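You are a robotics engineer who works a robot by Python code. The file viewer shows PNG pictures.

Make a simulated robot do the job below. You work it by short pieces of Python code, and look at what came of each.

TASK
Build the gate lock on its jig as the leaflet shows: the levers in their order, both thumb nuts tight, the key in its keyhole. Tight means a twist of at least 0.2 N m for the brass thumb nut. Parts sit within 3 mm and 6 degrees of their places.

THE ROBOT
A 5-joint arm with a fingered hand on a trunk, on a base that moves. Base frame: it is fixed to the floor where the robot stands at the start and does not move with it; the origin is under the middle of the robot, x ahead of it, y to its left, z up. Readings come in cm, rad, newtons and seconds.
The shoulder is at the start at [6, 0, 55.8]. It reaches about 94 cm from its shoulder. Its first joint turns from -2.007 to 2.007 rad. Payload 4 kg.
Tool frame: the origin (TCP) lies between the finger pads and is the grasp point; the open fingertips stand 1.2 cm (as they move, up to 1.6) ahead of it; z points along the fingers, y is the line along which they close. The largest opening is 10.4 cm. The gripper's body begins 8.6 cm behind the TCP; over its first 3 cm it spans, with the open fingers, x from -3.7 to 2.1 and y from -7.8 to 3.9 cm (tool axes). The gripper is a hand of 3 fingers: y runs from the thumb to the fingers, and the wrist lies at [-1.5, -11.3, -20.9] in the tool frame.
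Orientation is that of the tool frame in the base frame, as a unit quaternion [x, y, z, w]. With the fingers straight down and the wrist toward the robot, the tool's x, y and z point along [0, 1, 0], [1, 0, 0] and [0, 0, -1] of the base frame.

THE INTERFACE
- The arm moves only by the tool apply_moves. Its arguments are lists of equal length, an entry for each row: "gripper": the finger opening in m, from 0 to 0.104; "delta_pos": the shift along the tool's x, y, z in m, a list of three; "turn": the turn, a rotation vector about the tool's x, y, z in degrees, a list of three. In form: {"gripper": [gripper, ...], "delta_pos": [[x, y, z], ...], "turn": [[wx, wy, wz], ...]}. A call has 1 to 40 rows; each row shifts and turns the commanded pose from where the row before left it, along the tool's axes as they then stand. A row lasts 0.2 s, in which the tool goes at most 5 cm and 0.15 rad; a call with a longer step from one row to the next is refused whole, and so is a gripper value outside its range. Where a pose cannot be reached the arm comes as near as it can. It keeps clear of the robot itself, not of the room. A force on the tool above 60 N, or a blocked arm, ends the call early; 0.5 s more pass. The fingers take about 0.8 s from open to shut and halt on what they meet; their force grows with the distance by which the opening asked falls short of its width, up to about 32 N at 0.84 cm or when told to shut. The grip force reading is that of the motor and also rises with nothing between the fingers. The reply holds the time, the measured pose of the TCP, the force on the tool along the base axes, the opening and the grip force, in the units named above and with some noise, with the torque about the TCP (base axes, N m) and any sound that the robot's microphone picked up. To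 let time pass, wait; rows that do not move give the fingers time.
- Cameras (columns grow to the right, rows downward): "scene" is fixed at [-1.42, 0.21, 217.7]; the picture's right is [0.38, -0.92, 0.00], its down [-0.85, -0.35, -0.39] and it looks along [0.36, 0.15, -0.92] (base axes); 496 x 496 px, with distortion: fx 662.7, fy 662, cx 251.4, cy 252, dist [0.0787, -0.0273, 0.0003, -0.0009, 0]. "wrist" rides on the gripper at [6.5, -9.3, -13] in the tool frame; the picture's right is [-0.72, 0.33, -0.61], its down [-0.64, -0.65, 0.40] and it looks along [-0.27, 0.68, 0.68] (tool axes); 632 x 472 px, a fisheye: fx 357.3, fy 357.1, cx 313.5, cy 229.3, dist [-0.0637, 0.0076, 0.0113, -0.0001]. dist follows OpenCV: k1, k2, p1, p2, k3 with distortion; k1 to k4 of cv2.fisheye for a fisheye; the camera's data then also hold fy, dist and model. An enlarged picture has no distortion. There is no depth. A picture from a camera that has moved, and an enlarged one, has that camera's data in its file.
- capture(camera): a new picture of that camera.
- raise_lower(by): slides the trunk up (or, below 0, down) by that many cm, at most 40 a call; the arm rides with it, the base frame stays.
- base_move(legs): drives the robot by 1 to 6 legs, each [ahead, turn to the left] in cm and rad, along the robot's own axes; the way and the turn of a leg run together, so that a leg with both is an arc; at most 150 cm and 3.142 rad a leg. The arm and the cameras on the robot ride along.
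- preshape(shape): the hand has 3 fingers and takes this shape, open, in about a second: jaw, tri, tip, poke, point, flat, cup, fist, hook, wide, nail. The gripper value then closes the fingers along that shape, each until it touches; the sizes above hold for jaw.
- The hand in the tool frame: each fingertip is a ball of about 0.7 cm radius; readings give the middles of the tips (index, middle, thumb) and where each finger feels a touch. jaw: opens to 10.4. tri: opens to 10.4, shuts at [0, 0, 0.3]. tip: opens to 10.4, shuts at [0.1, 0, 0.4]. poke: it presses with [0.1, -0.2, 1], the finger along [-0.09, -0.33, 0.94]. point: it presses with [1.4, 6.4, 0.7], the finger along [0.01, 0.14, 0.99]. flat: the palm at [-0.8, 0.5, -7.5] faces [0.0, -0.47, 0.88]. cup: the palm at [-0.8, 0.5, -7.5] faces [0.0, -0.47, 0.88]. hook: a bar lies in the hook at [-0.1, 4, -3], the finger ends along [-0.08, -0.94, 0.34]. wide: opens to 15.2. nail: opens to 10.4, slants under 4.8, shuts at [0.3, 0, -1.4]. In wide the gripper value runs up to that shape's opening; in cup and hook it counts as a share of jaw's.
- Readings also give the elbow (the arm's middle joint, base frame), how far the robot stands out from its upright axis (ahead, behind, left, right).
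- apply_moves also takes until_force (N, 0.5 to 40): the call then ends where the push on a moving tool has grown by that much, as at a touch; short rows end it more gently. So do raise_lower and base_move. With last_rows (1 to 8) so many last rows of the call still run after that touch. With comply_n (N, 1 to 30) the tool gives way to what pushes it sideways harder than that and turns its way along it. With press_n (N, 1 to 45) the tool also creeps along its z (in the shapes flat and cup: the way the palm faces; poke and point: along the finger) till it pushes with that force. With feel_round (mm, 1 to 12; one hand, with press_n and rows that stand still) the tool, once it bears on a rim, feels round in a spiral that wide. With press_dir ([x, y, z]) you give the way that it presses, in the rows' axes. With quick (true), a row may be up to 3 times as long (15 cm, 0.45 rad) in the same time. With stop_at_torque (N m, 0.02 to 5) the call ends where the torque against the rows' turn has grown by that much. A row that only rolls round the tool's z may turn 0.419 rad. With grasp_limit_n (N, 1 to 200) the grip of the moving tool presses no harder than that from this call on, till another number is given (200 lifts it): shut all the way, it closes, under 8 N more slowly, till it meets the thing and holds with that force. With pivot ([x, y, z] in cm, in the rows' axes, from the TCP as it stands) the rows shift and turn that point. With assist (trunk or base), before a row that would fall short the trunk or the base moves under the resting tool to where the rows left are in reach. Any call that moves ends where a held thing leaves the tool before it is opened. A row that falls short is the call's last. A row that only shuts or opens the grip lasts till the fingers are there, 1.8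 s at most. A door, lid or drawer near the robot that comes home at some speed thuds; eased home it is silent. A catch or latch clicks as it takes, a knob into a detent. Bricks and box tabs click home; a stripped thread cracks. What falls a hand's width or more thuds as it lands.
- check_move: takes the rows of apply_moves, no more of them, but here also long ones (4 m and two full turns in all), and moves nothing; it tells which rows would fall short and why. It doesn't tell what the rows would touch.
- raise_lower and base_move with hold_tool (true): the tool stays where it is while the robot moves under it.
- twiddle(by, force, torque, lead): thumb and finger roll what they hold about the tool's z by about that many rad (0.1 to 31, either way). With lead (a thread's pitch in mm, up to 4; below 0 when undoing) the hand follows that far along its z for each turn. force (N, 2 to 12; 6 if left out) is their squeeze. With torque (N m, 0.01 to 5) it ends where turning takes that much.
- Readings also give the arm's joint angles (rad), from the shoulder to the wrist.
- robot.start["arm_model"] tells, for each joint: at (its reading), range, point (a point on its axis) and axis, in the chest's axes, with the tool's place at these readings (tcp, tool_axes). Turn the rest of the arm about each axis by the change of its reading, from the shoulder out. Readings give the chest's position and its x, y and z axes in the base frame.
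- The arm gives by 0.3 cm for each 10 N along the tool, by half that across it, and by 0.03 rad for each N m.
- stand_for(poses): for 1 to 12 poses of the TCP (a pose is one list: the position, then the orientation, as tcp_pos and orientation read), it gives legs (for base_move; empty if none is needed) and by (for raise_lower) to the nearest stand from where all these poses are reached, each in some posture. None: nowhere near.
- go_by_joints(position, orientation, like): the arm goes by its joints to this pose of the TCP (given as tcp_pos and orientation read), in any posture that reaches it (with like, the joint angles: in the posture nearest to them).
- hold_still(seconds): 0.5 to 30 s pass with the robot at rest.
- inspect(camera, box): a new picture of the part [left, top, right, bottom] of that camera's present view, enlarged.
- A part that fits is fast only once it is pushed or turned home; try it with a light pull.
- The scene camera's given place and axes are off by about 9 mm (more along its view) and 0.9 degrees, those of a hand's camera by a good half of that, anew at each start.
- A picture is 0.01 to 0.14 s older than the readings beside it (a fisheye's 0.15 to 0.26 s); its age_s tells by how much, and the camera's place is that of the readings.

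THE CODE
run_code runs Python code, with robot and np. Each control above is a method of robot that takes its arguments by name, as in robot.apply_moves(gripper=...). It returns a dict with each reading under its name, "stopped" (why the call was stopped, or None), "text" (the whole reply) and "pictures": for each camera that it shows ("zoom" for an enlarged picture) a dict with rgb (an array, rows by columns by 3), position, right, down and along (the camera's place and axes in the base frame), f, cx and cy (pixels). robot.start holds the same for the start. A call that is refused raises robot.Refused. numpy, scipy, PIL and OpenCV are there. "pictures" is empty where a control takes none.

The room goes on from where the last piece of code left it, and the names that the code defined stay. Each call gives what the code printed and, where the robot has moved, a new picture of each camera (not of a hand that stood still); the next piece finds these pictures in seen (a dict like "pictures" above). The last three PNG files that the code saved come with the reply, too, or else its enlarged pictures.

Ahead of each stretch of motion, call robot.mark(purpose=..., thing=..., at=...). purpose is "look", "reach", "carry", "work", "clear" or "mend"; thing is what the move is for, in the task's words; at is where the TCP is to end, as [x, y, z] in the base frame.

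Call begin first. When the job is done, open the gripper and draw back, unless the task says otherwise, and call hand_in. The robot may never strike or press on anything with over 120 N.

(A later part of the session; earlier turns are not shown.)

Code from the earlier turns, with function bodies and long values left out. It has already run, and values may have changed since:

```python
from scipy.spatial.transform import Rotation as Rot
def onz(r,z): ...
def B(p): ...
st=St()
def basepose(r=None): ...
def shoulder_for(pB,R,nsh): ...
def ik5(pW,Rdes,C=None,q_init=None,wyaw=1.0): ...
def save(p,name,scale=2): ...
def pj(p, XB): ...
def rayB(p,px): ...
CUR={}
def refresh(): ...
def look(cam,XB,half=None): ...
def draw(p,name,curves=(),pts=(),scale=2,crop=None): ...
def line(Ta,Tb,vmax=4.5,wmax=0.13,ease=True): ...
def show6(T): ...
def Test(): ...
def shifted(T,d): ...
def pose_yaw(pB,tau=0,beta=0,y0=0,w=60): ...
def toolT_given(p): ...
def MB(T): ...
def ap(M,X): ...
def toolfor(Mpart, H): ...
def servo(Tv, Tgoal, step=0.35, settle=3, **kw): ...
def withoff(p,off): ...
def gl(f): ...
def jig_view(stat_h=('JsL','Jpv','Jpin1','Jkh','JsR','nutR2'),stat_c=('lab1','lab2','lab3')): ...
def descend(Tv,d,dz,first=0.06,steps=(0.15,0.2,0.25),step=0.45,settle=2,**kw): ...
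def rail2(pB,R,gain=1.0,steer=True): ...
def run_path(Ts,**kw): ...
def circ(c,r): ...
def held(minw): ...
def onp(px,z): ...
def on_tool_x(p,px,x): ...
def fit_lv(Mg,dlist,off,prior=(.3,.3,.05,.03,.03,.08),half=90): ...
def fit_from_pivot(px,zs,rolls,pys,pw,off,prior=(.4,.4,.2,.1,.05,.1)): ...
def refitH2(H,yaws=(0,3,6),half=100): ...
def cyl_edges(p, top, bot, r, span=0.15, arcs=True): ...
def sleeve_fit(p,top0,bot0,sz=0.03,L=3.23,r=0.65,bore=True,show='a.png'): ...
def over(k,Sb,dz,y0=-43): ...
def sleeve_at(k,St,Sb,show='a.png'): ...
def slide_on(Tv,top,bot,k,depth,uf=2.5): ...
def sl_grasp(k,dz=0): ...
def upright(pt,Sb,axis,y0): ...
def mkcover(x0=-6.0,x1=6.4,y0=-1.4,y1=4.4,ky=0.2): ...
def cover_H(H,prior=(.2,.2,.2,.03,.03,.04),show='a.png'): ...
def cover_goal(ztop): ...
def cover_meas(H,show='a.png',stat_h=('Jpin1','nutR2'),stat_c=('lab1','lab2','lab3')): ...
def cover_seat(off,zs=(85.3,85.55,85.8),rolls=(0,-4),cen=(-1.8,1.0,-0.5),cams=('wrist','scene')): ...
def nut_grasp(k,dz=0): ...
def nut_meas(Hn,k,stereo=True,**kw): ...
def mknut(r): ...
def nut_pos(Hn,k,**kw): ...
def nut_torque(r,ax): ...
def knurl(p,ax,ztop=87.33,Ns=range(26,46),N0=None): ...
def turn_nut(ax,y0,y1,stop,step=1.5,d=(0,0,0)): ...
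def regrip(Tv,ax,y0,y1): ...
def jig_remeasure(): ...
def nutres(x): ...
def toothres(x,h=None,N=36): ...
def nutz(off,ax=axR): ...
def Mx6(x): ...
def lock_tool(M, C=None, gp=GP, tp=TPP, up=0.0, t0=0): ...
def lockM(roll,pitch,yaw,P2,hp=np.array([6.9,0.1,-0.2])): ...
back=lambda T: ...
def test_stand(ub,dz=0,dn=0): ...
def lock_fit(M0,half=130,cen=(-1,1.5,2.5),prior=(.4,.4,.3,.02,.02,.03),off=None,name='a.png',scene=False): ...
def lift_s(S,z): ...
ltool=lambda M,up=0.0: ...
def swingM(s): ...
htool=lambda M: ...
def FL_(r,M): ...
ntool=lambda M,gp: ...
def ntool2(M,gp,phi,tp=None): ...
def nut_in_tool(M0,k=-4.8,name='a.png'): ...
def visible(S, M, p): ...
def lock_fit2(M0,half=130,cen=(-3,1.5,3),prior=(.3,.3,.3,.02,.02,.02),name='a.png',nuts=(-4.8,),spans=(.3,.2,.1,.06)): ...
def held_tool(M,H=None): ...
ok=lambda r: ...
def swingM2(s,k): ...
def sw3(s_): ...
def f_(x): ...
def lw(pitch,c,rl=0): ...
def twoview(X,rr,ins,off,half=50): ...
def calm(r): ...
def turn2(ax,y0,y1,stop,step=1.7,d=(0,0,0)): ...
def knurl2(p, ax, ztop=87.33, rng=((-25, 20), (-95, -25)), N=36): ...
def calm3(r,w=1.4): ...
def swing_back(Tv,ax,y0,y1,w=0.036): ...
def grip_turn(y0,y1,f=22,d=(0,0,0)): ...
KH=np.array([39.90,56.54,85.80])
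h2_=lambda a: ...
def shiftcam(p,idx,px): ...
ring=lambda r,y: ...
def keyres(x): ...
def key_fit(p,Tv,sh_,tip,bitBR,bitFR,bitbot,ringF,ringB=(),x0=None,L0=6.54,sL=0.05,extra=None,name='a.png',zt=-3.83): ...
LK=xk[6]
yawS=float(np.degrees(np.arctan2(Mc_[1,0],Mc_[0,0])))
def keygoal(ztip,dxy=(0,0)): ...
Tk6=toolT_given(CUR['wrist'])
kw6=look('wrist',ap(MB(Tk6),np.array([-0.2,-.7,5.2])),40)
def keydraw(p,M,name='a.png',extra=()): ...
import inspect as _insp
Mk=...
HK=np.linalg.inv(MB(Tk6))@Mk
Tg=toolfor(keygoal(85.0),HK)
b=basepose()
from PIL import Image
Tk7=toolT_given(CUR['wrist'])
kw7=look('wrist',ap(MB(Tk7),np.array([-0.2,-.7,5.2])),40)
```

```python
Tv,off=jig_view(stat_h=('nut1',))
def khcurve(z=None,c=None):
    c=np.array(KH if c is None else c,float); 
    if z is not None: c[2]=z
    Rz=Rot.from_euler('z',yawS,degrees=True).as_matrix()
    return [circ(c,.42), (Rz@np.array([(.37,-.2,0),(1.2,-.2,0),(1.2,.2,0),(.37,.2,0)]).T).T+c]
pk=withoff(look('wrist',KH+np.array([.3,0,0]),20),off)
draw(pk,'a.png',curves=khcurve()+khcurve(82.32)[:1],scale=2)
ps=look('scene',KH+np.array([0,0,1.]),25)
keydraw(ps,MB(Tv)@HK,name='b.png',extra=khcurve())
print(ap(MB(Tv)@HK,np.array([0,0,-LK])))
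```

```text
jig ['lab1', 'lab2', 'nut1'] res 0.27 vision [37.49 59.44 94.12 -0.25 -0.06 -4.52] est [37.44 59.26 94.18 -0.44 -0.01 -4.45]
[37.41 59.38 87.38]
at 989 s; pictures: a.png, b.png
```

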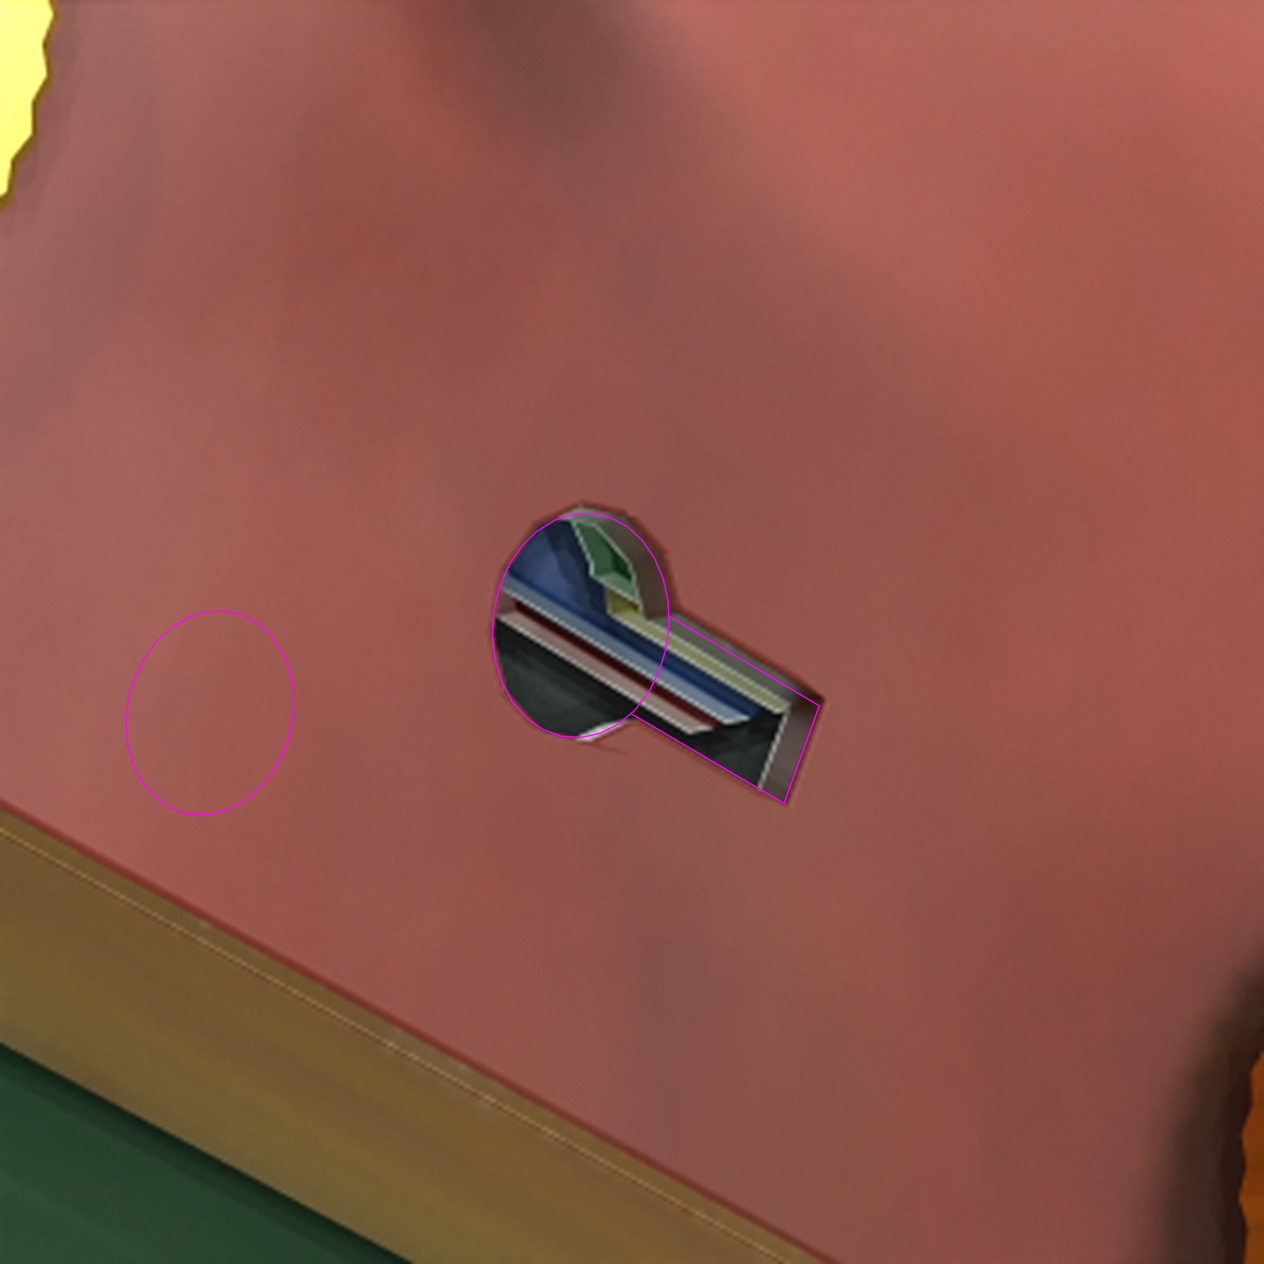

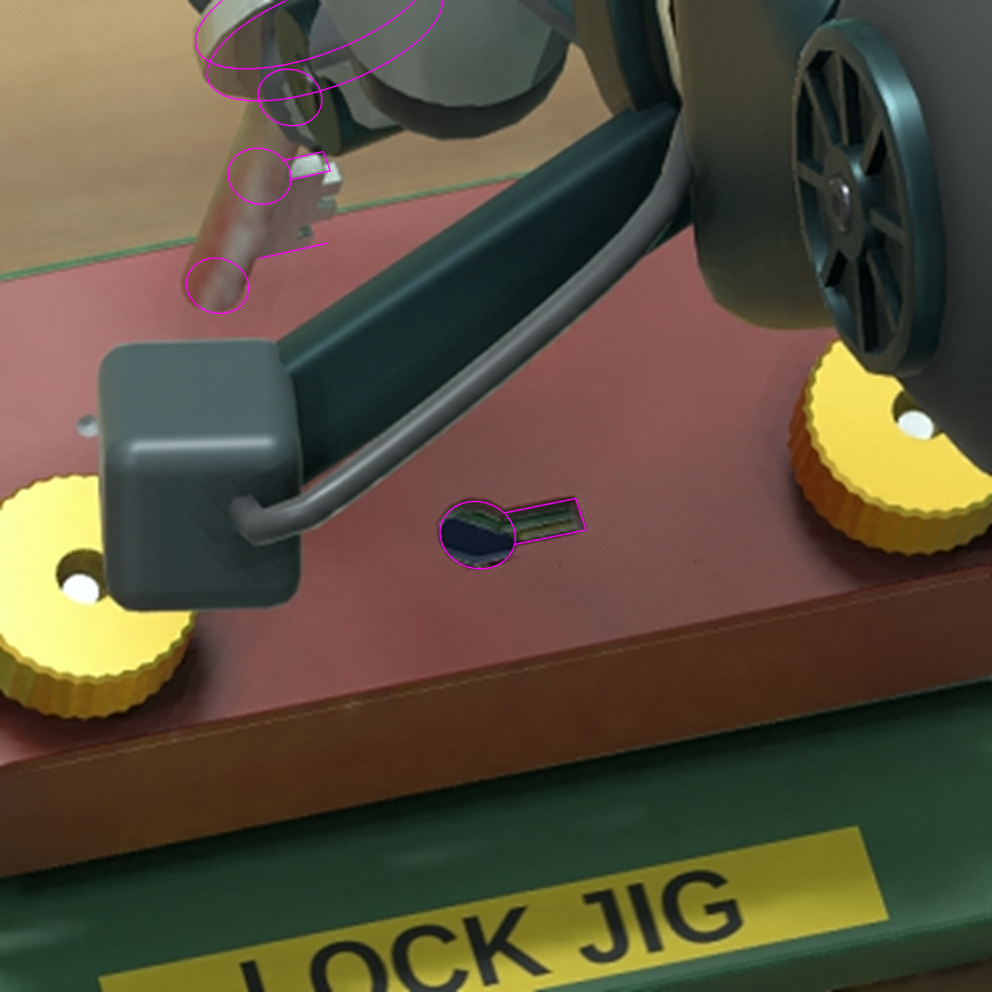

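```python
Tg=toolfor(keygoal(86.35),HK)
q,Tf=ik5(Tg[:3,3],Tg[:3,:3],wyaw=1.0); print(show6(Tg),show6(Tf))
# keep the tip on the hole with the reachable orientation
def tipgoal(z,dxy=(0,0),H=None):
    H=HK if H is None else H
    Tg=toolfor(keygoal(z,dxy),H); q,Tf=ik5(Tg[:3,3],Tg[:3,:3],wyaw=1.0); Tf[:3,3]=Tg[:3,3]
    tip=ap(MB(Tf)@H,np.array([0,0,-LK])); e=np.array([KH[0]+dxy[0],KH[1]+dxy[1],z])-tip
    return shifted(Tf,e)
Tf=tipgoal(86.35); M=MB(Tf)@HK; print(show6(Tf),M[:3,2].round(3),np.degrees(np.arctan2(M[1,0],M[0,0])))
q,Ta=ik5(Tv[:3,3],Tv[:3,:3],wyaw=1.0); Ta[:3,3]=Tv[:3,3]
Ts=line(Ta,Tf,0.8,0.03); print(len(Ts),[B(T[:3,3]).round(2) for T in Ts])
```

```text
[39.9  56.65 93.1  -1.88 -0.79 -4.13] [39.9  56.65 93.1  -1.97 -0.91 -4.12]
[39.88 56.65 93.1  -1.97 -0.91 -4.12] [-0.  0.  1.] 0.7484600897634154
7 [array([37.49, 59.44, 94.12]), array([37.8 , 59.08, 93.99]), array([38.22, 58.59, 93.81]), array([38.69, 58.05, 93.61]), array([39.16, 57.5 , 93.41]), array([39.57, 57.01, 93.23]), array([39.88, 56.65, 93.1 ])]
at 989 s; pictures: none, as the robot has not moved
```

```python
robot.mark(purpose='carry',thing='key',at=[float(v) for v in Tf[:3,3]])
run_path(Ts,settle=2,check=False)
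def keycheck(stat_h=('nut1',)):
    global Tv,off,pk,ps
    Tv,off=jig_view(stat_h=stat_h)
    M=MB(Tv)@HK
    pk=withoff(look('wrist',ap(MB(toolT_given(CUR['wrist'])),np.array([-0.2,-.7,5.8])),34),off)
    keydraw(pk,M,'a.png',extra=khcurve())
    ps=look('scene',KH+np.array([0,0,2.]),25)
    keydraw(ps,M,name='b.png',extra=khcurve())
    tip=ap(M,np.array([0,0,-LK])); print('tip',tip,'err',tip[:2]-KH[:2],'axis',M[:3,2].round(3),'yaw',np.degrees(np.arctan2(M[1,0],M[0,0])).round(1))
keycheck()
```

```text
t 990.7 tcpB [39.75 56.57 93.26] ytb [-1.68 -1.02 -4.35] F [ 0.21 -0.75 -0.7 ] w 0.0 gf 8.1 base [32.56  4.7 ] 0.05 stop None
    mean force: [-0.06, 0.04, -0.5] | fingertips: [[0.72, 0.54, 0.46], [-1.13, 0.68, 0.39], [0.04, -0.76, 0.31]] | touch: [[0.69, 0.11, 0.43], [-1.07, 0.14, 0.31], [0.03, -0.24, 0.39]] | joints allow a turn about the tool's z of: [0.0, 0.0]
  jig ['lab1', 'lab2', 'lab3', 'nut1'] res 0.38 vision [39.72 56.65 93.07 -1.66 -1.03 -4.32] est [39.77 56.54 93.16 -1.66 -0.99 -4.27]
tip [39.75 56.56 86.33] err [-0.15  0.02] axis [-0. -0.  1.] yaw 1.1
at 991 s; pictures: scene, wrist, a.png, b.png
```

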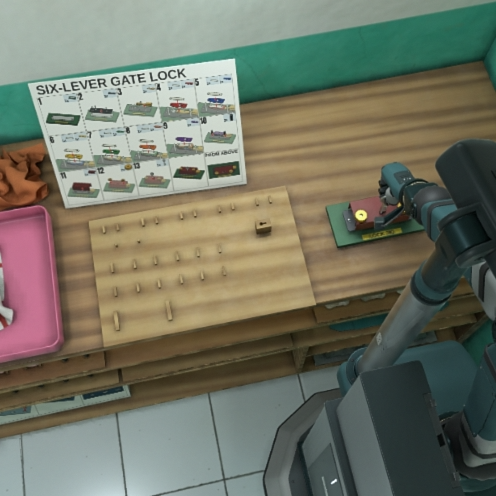

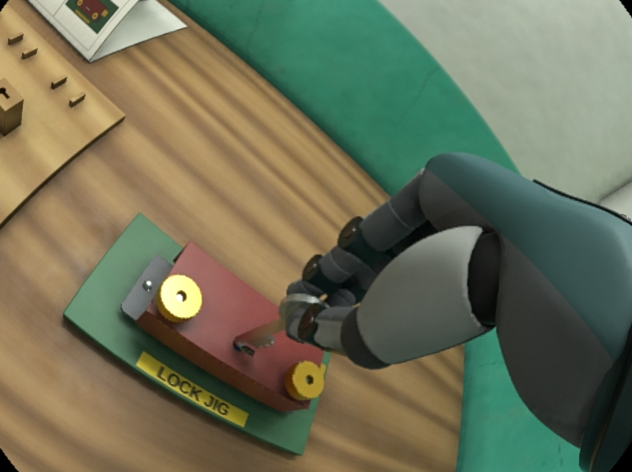

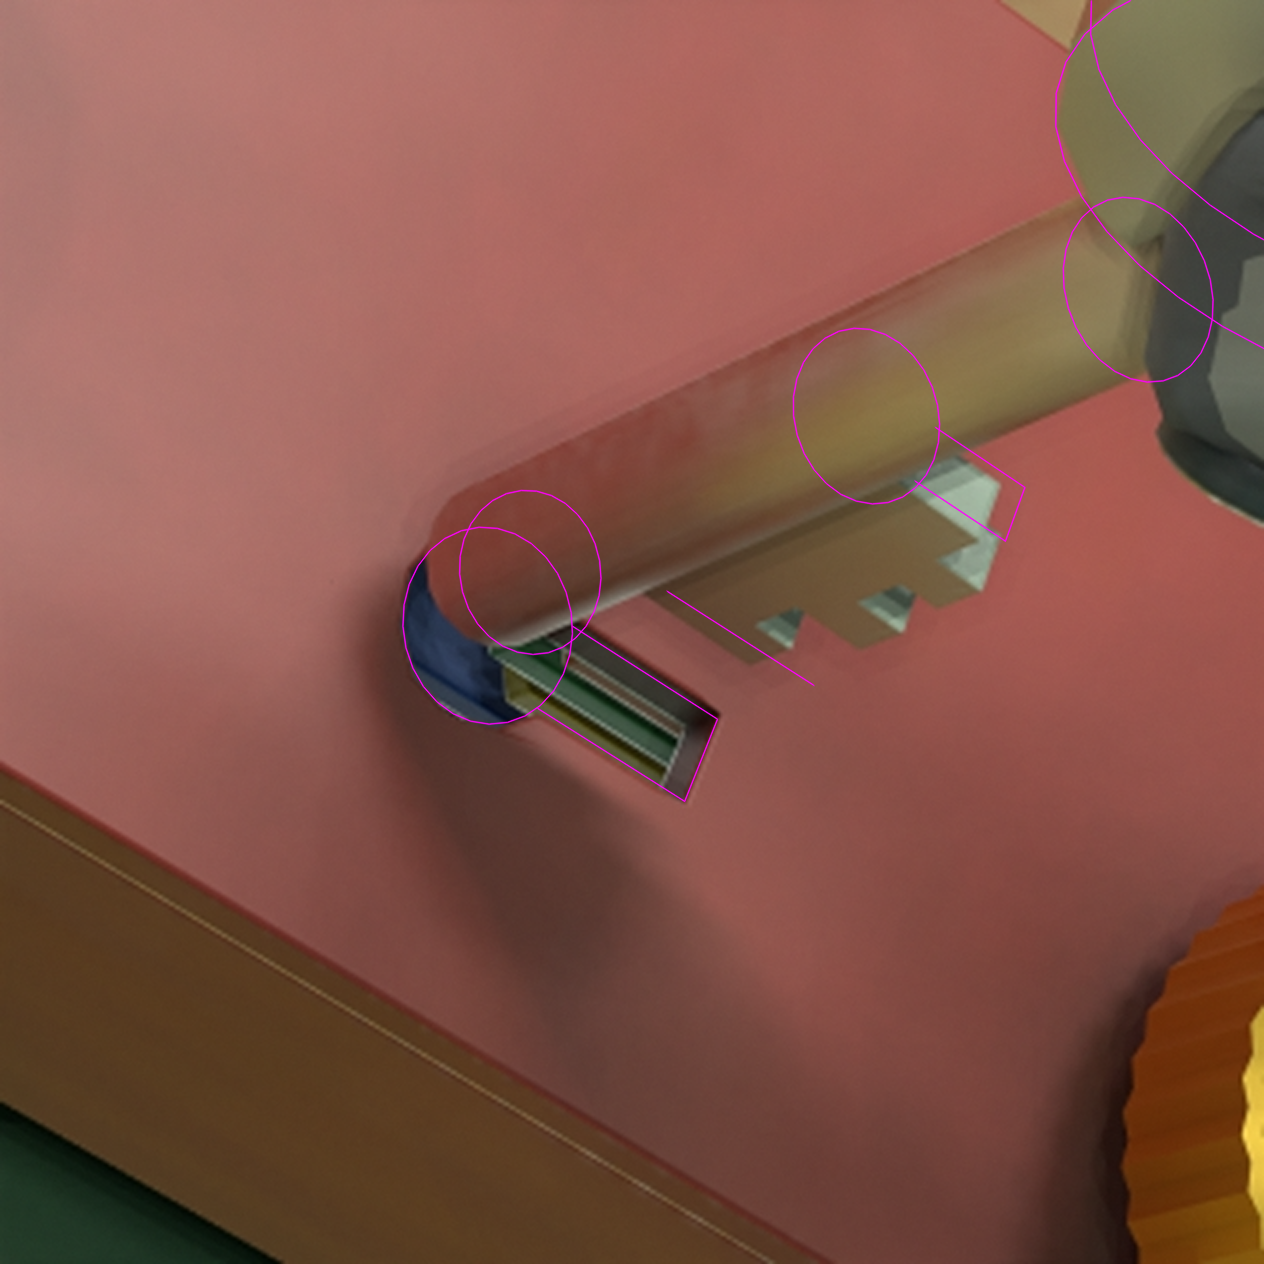

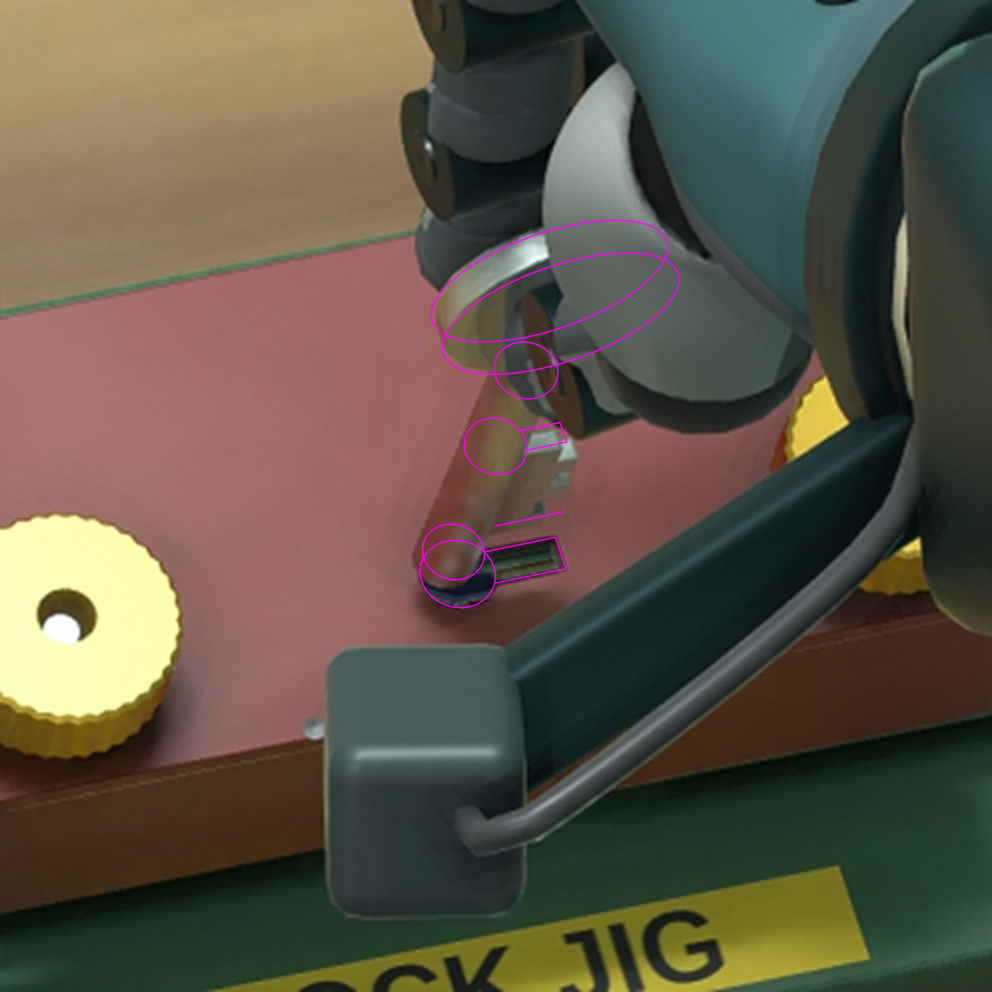

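```python
kw8=pk; Tk8=Tv; ks8=look('scene',KH+np.array([0,0,2.5]),15)
draw(kw8,'a.png',curves=[],scale=2)
draw(ks8,'b.png',curves=[],scale=2)
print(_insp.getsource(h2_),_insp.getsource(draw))
```

```text
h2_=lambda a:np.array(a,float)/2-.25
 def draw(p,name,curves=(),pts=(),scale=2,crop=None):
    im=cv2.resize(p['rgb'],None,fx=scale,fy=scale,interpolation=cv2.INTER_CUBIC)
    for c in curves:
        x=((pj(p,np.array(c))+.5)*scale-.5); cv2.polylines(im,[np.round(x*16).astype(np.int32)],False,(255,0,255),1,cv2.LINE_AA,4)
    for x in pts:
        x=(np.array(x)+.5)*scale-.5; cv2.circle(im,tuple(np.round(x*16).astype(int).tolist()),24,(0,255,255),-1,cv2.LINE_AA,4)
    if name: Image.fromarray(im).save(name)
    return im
at 991 s; pictures: a.png, b.png
```

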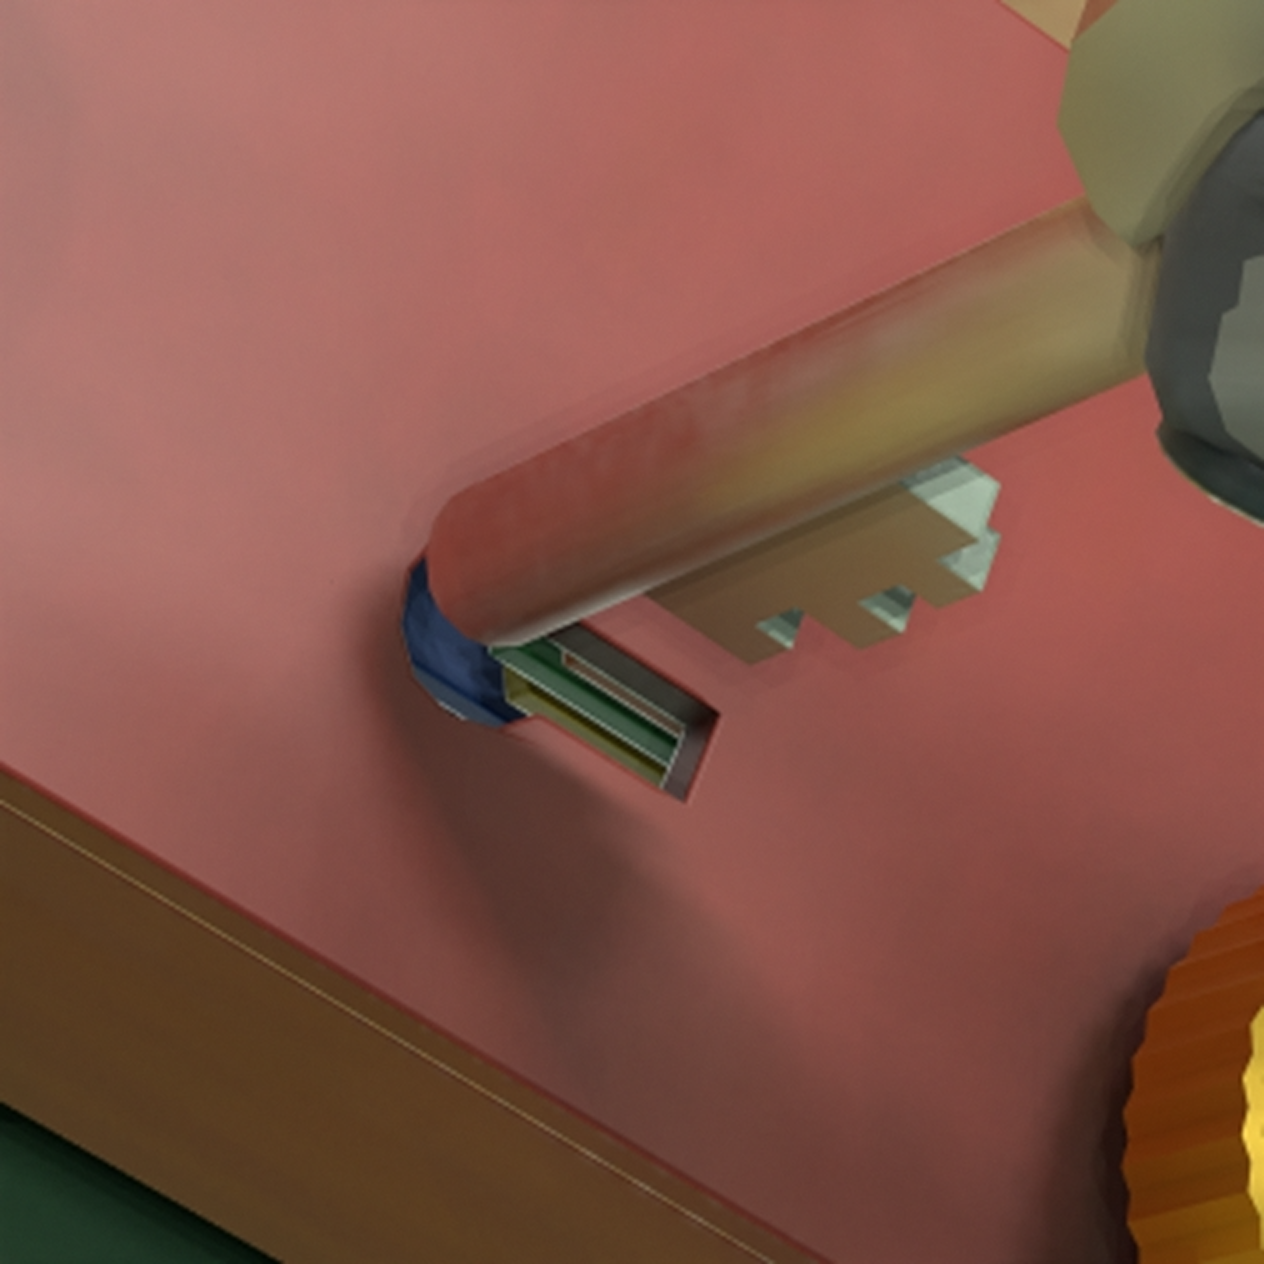

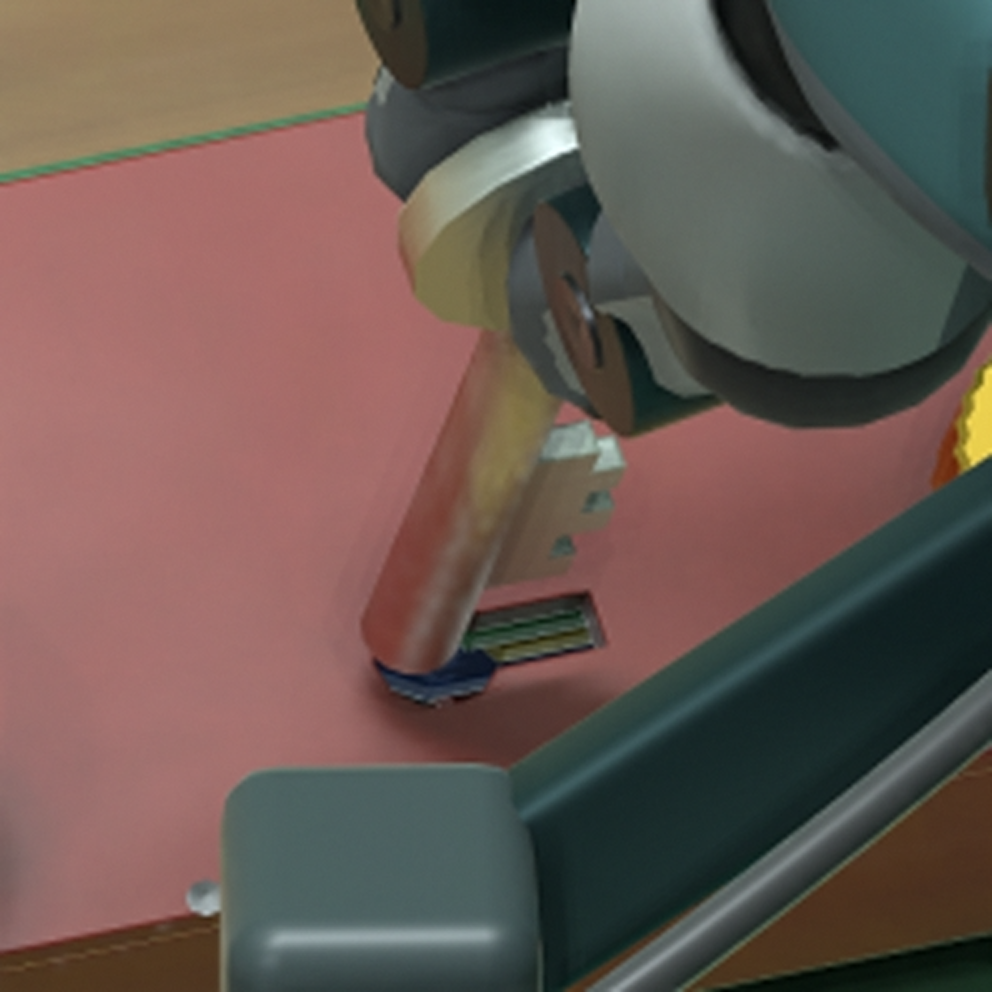

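```python
Rz=Rot.from_euler('z',yawS,degrees=True).as_matrix()
SC=(Rz@np.array([(1.2,.2,0),(1.2,-.2,0)]).T).T+KH
def slotoff(p,px): return np.mean([h2_(a)-pj(p,X) for a,X in zip(px,SC)],axis=0)
print('wrist',[onz(rayB(kw8,h2_(a)),85.8).round(2) for a in [(720,713),(688,802)]],'scene',[onz(rayB(ks8,h2_(a)),85.8).round(2) for a in [(590,593),(607,643)]],SC)
def scene_extra(ps_,sh_,tip,bitBR=None,bitFR=None,d=(0,0)):
    d=np.array(d)
    def ex(M,x):
        Mi=np.linalg.inv(M); e=[]
        def ray(a): o,dd=rayB(ps_,h2_(a)-d); return ap(Mi,o),Mi[:3,:3]@dd
        for a in sh_: o,dd=ray(a); e.append((abs(o[0]*dd[1]-o[1]*dd[0])/np.hypot(dd[0],dd[1])-0.345)/0.03)
        for a in tip: o,dd=ray(a); X=o+dd*(-x[6]+0.05-o[2])/dd[2]; e.append((np.hypot(X[0],X[1])-0.335)/0.03)
        for a,y in ((bitBR,x[7]),(bitFR,-x[7])):
            if a is not None: e+=list((pj(ps_,ap(M,np.array([x[8],y,-3.83])))-h2_(a)+d)/3)
        return e
    return ex
args=dict(sh_=[(452,496),(750,354),(1080,199),(530,641),(650,591),(1140,377)],tip=[(427,565),(433,525),(442,608),(472,638)],bitBR=(1000,485),bitFR=(978,541),bitbot=[(650,593),(752,665)],ringF=[(1058,122),(1072,42),(1088,200),(1125,0)],sL=0.04,L0=6.5)
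Mk1,xk1=key_fit(kw8,Tk8,**args)
ex=scene_extra(ks8,[(368,605),(425,470),(483,335),(462,640),(500,548),(556,410)],[(362,630),(380,660),(415,672),(445,663)],(588,423),(597,452))
Mk,xk=key_fit(kw8,Tk8,extra=ex,**args)
keydraw(ks8,Mk,'b.png',extra=khcurve())
```

```text
wrist [array([41.1 , 56.79, 85.8 ]), array([41.12, 56.36, 85.8 ])] scene [array([41.11, 56.76, 85.8 ]), array([41.11, 56.35, 85.8 ])] [[41.1  56.76 85.8 ]
 [41.1  56.36 85.8 ]]
  in hand [-0.01 -0.11 -0.21] [-5.07  2.34  1.61] L,bit [ 6.47  0.13  0.78 -5.64] rms 0.55
  world axis [0.02 0.01 1.  ] yaw 0.0 hole [39.7  56.56 92.85] tip [39.57 56.47 86.38]
  in hand [ 0.   -0.09 -0.25] [-5.08  2.3   1.48] L,bit [ 6.48  0.13  0.78 -5.64] rms 0.67
  world axis [0.02 0.01 1.  ] yaw -0.1 hole [39.72 56.57 92.82] tip [39.59 56.49 86.34]
at 991 s; pictures: a.png, b.png
```

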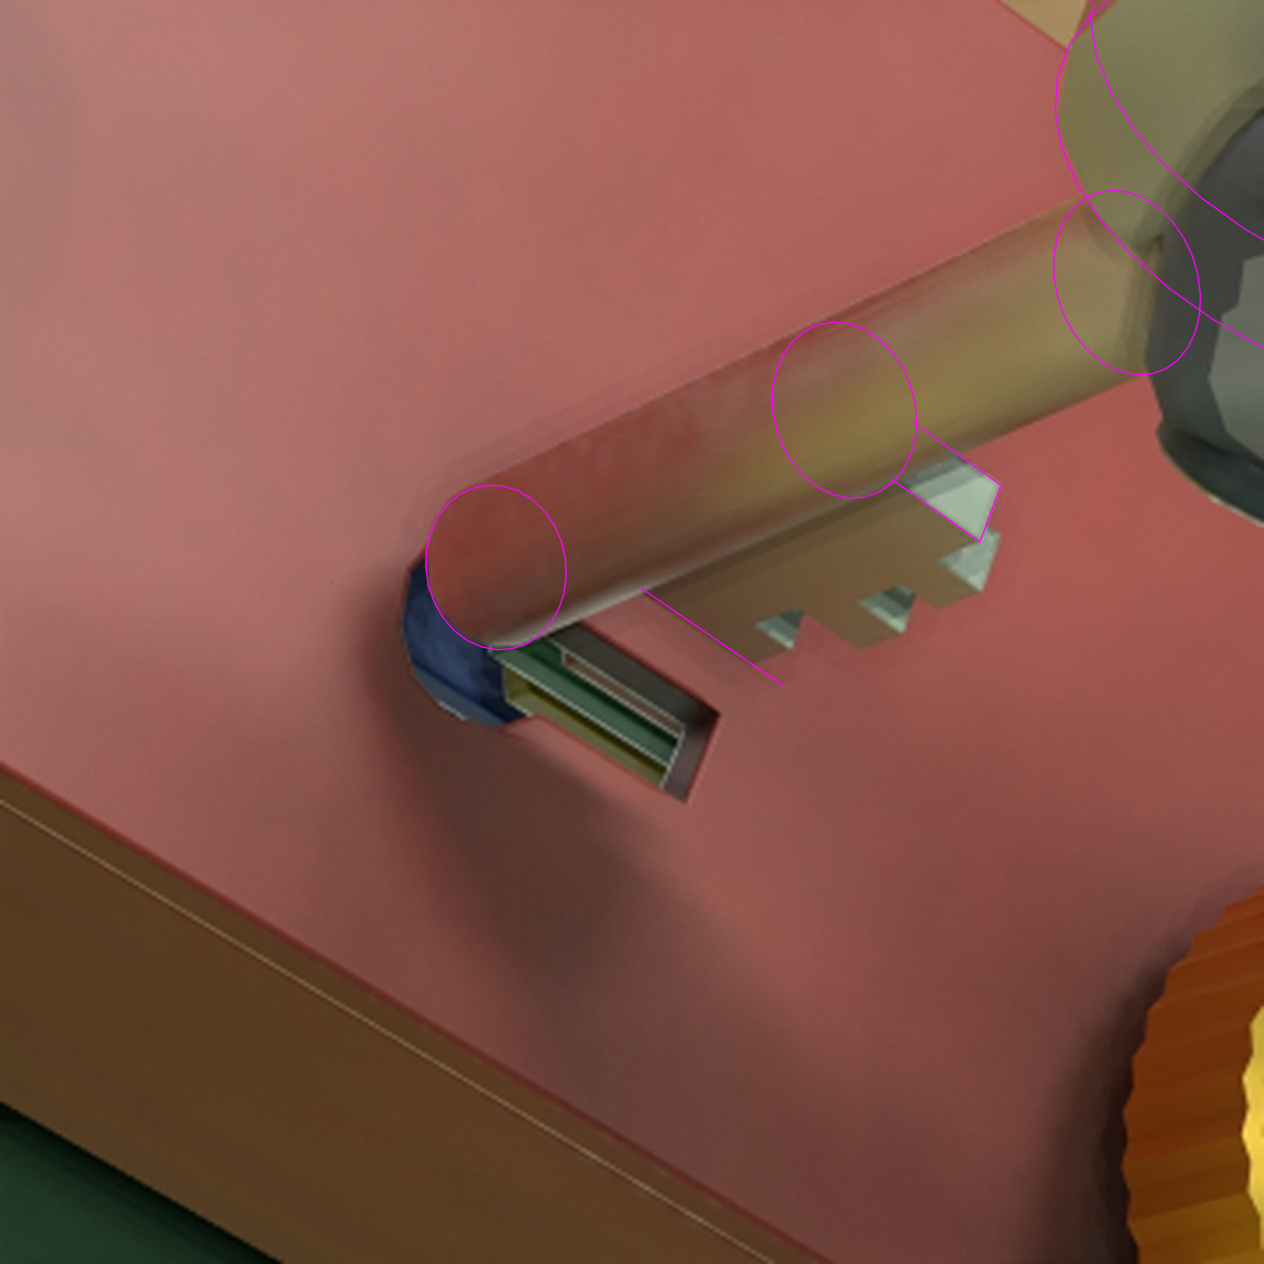

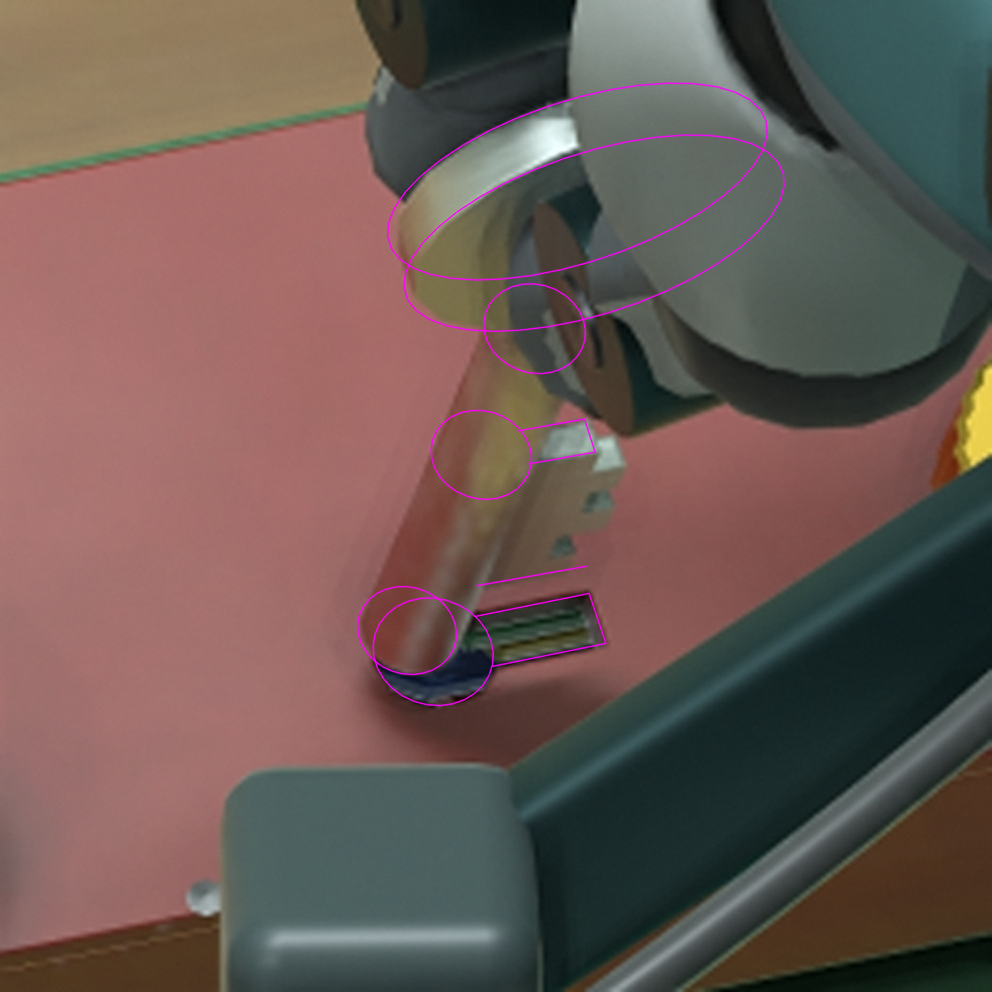

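```python
HK=np.linalg.inv(MB(Tk8))@Mk; LK=6.48
Tf=tipgoal(86.15,(0.015,0.005)); M=MB(Tf)@HK; print(show6(Tf),M[:3,2].round(3),np.degrees(np.arctan2(M[1,0],M[0,0])))
Tg=toolfor(keygoal(86.15),HK); print(show6(Tg))
for tau in (-1,-0.5,0,0.3):
    T=pose_yaw(B(Tf[:3,3]),tau=tau,beta=-5.0); M=MB(T)@HK; print(tau,show6(T),M[:3,2].round(3),np.degrees(np.arctan2(M[1,0],M[0,0])).round(1))
```

```text
[39.92 56.61 92.89 -0.53 -2.03 -5.15] [ 0. -0.  1.] 0.9661367820873109
[39.89 56.61 92.89 -0.64 -2.17 -5.14]
-1 [39.92 56.61 92.89 -1.88 -1.   -5.  ] [0.02 0.   1.  ] -0.3
-0.5 [39.92 56.61 92.89 -2.53 -0.5  -5.  ] [0.03 0.   1.  ] -0.9
0 [39.92 56.61 92.89 -3.18 -0.   -5.  ] [0.04 0.   1.  ] -1.5
0.3 [39.92 56.61 92.89 -3.57  0.3  -5.  ] [ 0.04 -0.    1.  ] -1.9
at 991 s; pictures: none, as the robot has not moved
```

```python
Tf=tipgoal(86.2,(0.015,0.005))
robot.mark(purpose='carry',thing='key',at=[float(v) for v in Tf[:3,3]])
servo(Tv,Tf,step=0.12,settle=3)
keycheck()
kw9=pk; Tk9=Tv; ks9=look('scene',KH+np.array([0,0,2.5]),15); keydraw(ks9,MB(Tv)@HK,'b.png',extra=khcurve())
```

```text
t 992.0 tcpB [40.08 56.52 92.98] ytb [-0.6  -2.12 -5.03] F [-0.19  0.61  0.8 ] w 0.0 gf 7.6 base [32.56  4.7 ] 0.05 stop None
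    mean force: [0.17, -0.35, -0.24] | fingertips: [[0.72, 0.54, 0.46], [-1.13, 0.68, 0.39], [0.04, -0.76, 0.31]] | touch: [[0.69, 0.12, 0.35], [-1.16, 0.18, 0.32], [0.01, -0.36, 0.38]] | joints allow a turn about the tool's z of: [0.0, 0.0]
  jig ['lab1', 'lab2', 'lab3', 'nut1'] res 0.2 vision [40.03 56.58 92.93 -0.49 -2.15 -5.07] est [40.06 56.47 92.99 -0.45 -2.16 -5.09]
tip [40.04 56.51 86.19] err [ 0.14 -0.03] axis [0. 0. 1.] yaw 1.0
at 992 s; pictures: scene, wrist, a.png, b.png
```

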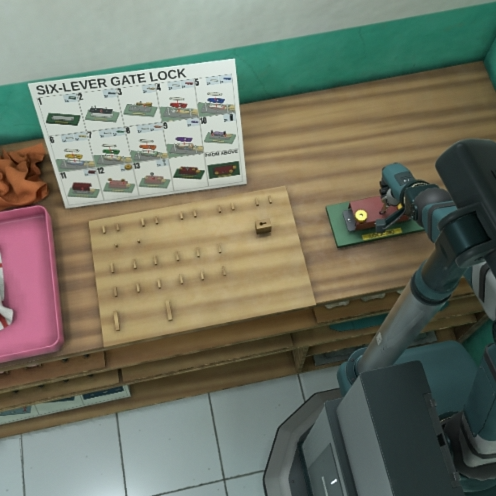

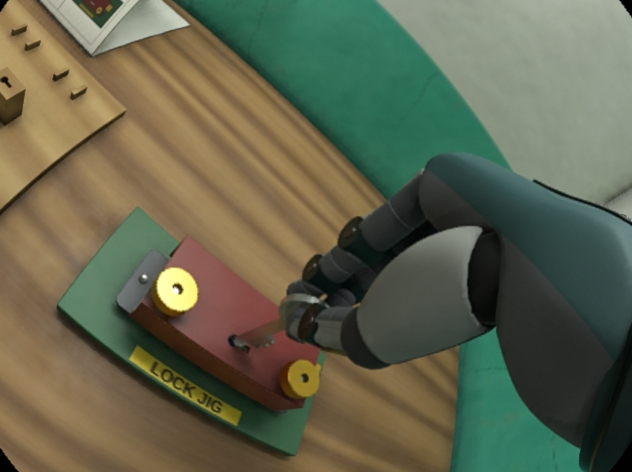

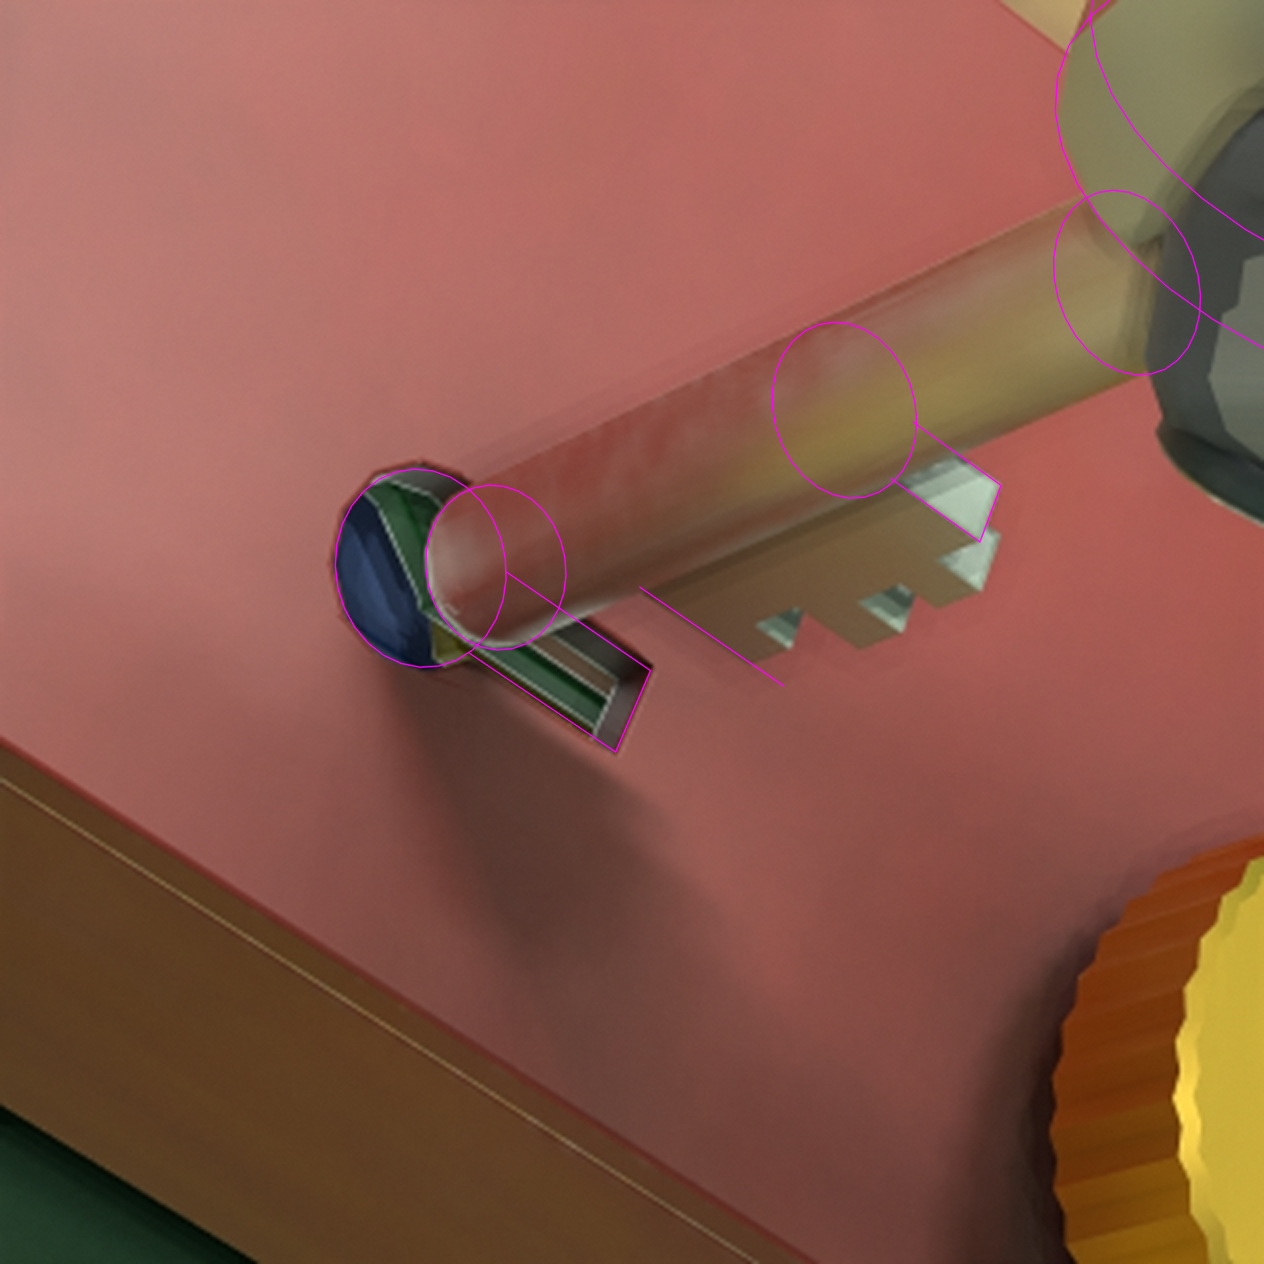

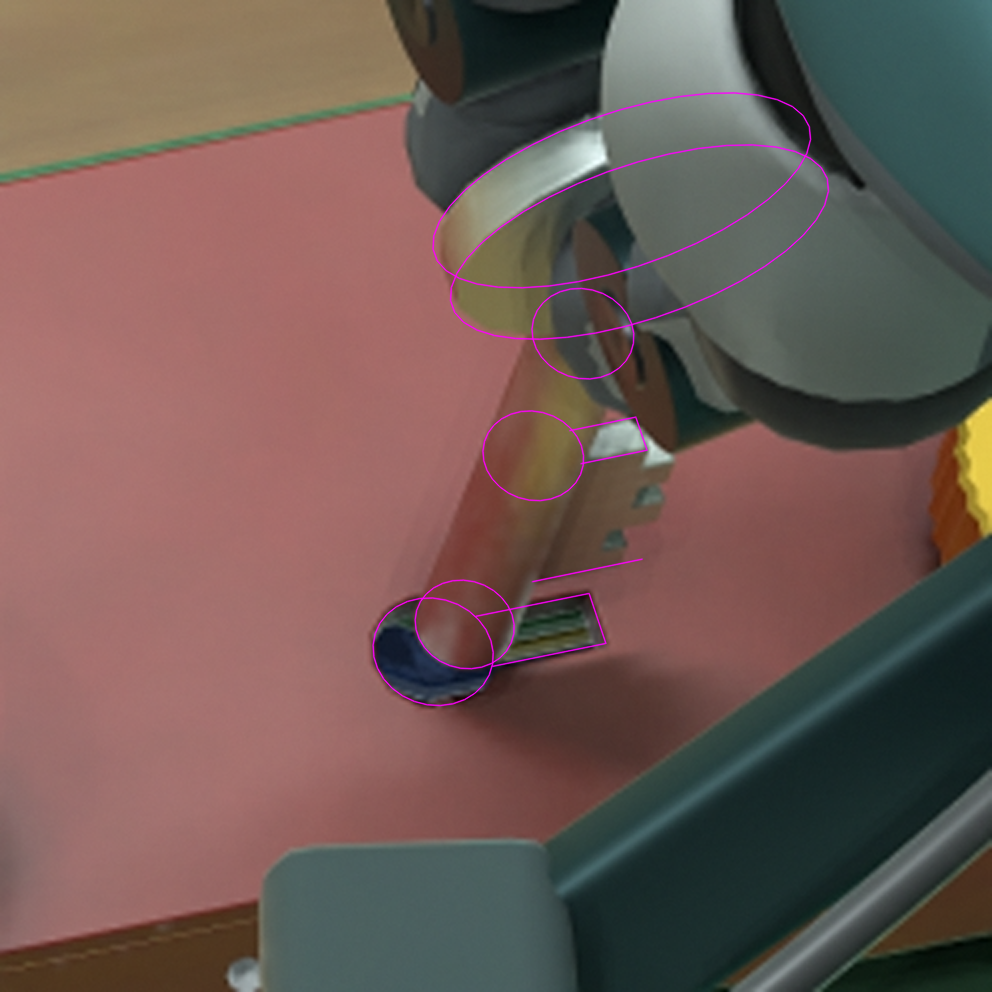

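```python
descend(Tv,(-0.13,0.04),0.16,first=0.08,steps=(),step=0.1,settle=3)
keycheck()
ks9=look('scene',KH+np.array([0,0,2.5]),15); keydraw(ks9,MB(Tv)@HK,'b.png',extra=khcurve())
```

```text
t 993.1 tcpB [40.11 56.64 92.84] ytb [-0.6  -2.12 -5.03] F [-0.07 -0.8  -0.1 ] w 0.0 gf 7.5 base [32.56  4.7 ] 0.05 stop None
    mean force: [-0.48, 0.04, -0.3] | fingertips: [[0.72, 0.54, 0.46], [-1.13, 0.68, 0.39], [0.04, -0.76, 0.31]] | touch: [[0.63, 0.09, 0.34], [-1.07, 0.15, 0.21], [0.0, -0.32, 0.4]] | joints allow a turn about the tool's z of: [0.0, 0.0]
  jig ['lab1', 'lab2', 'lab3', 'nut1'] res 0.3 vision [39.94 56.74 92.79 -0.44 -2.18 -5.02] est [40.   56.6  92.85 -0.49 -2.08 -5.04]
tip [39.95 56.66 86.06] err [0.05 0.12] axis [-0.  0.  1.] yaw 1.0
at 993 s; pictures: scene, wrist, a.png, b.png
```

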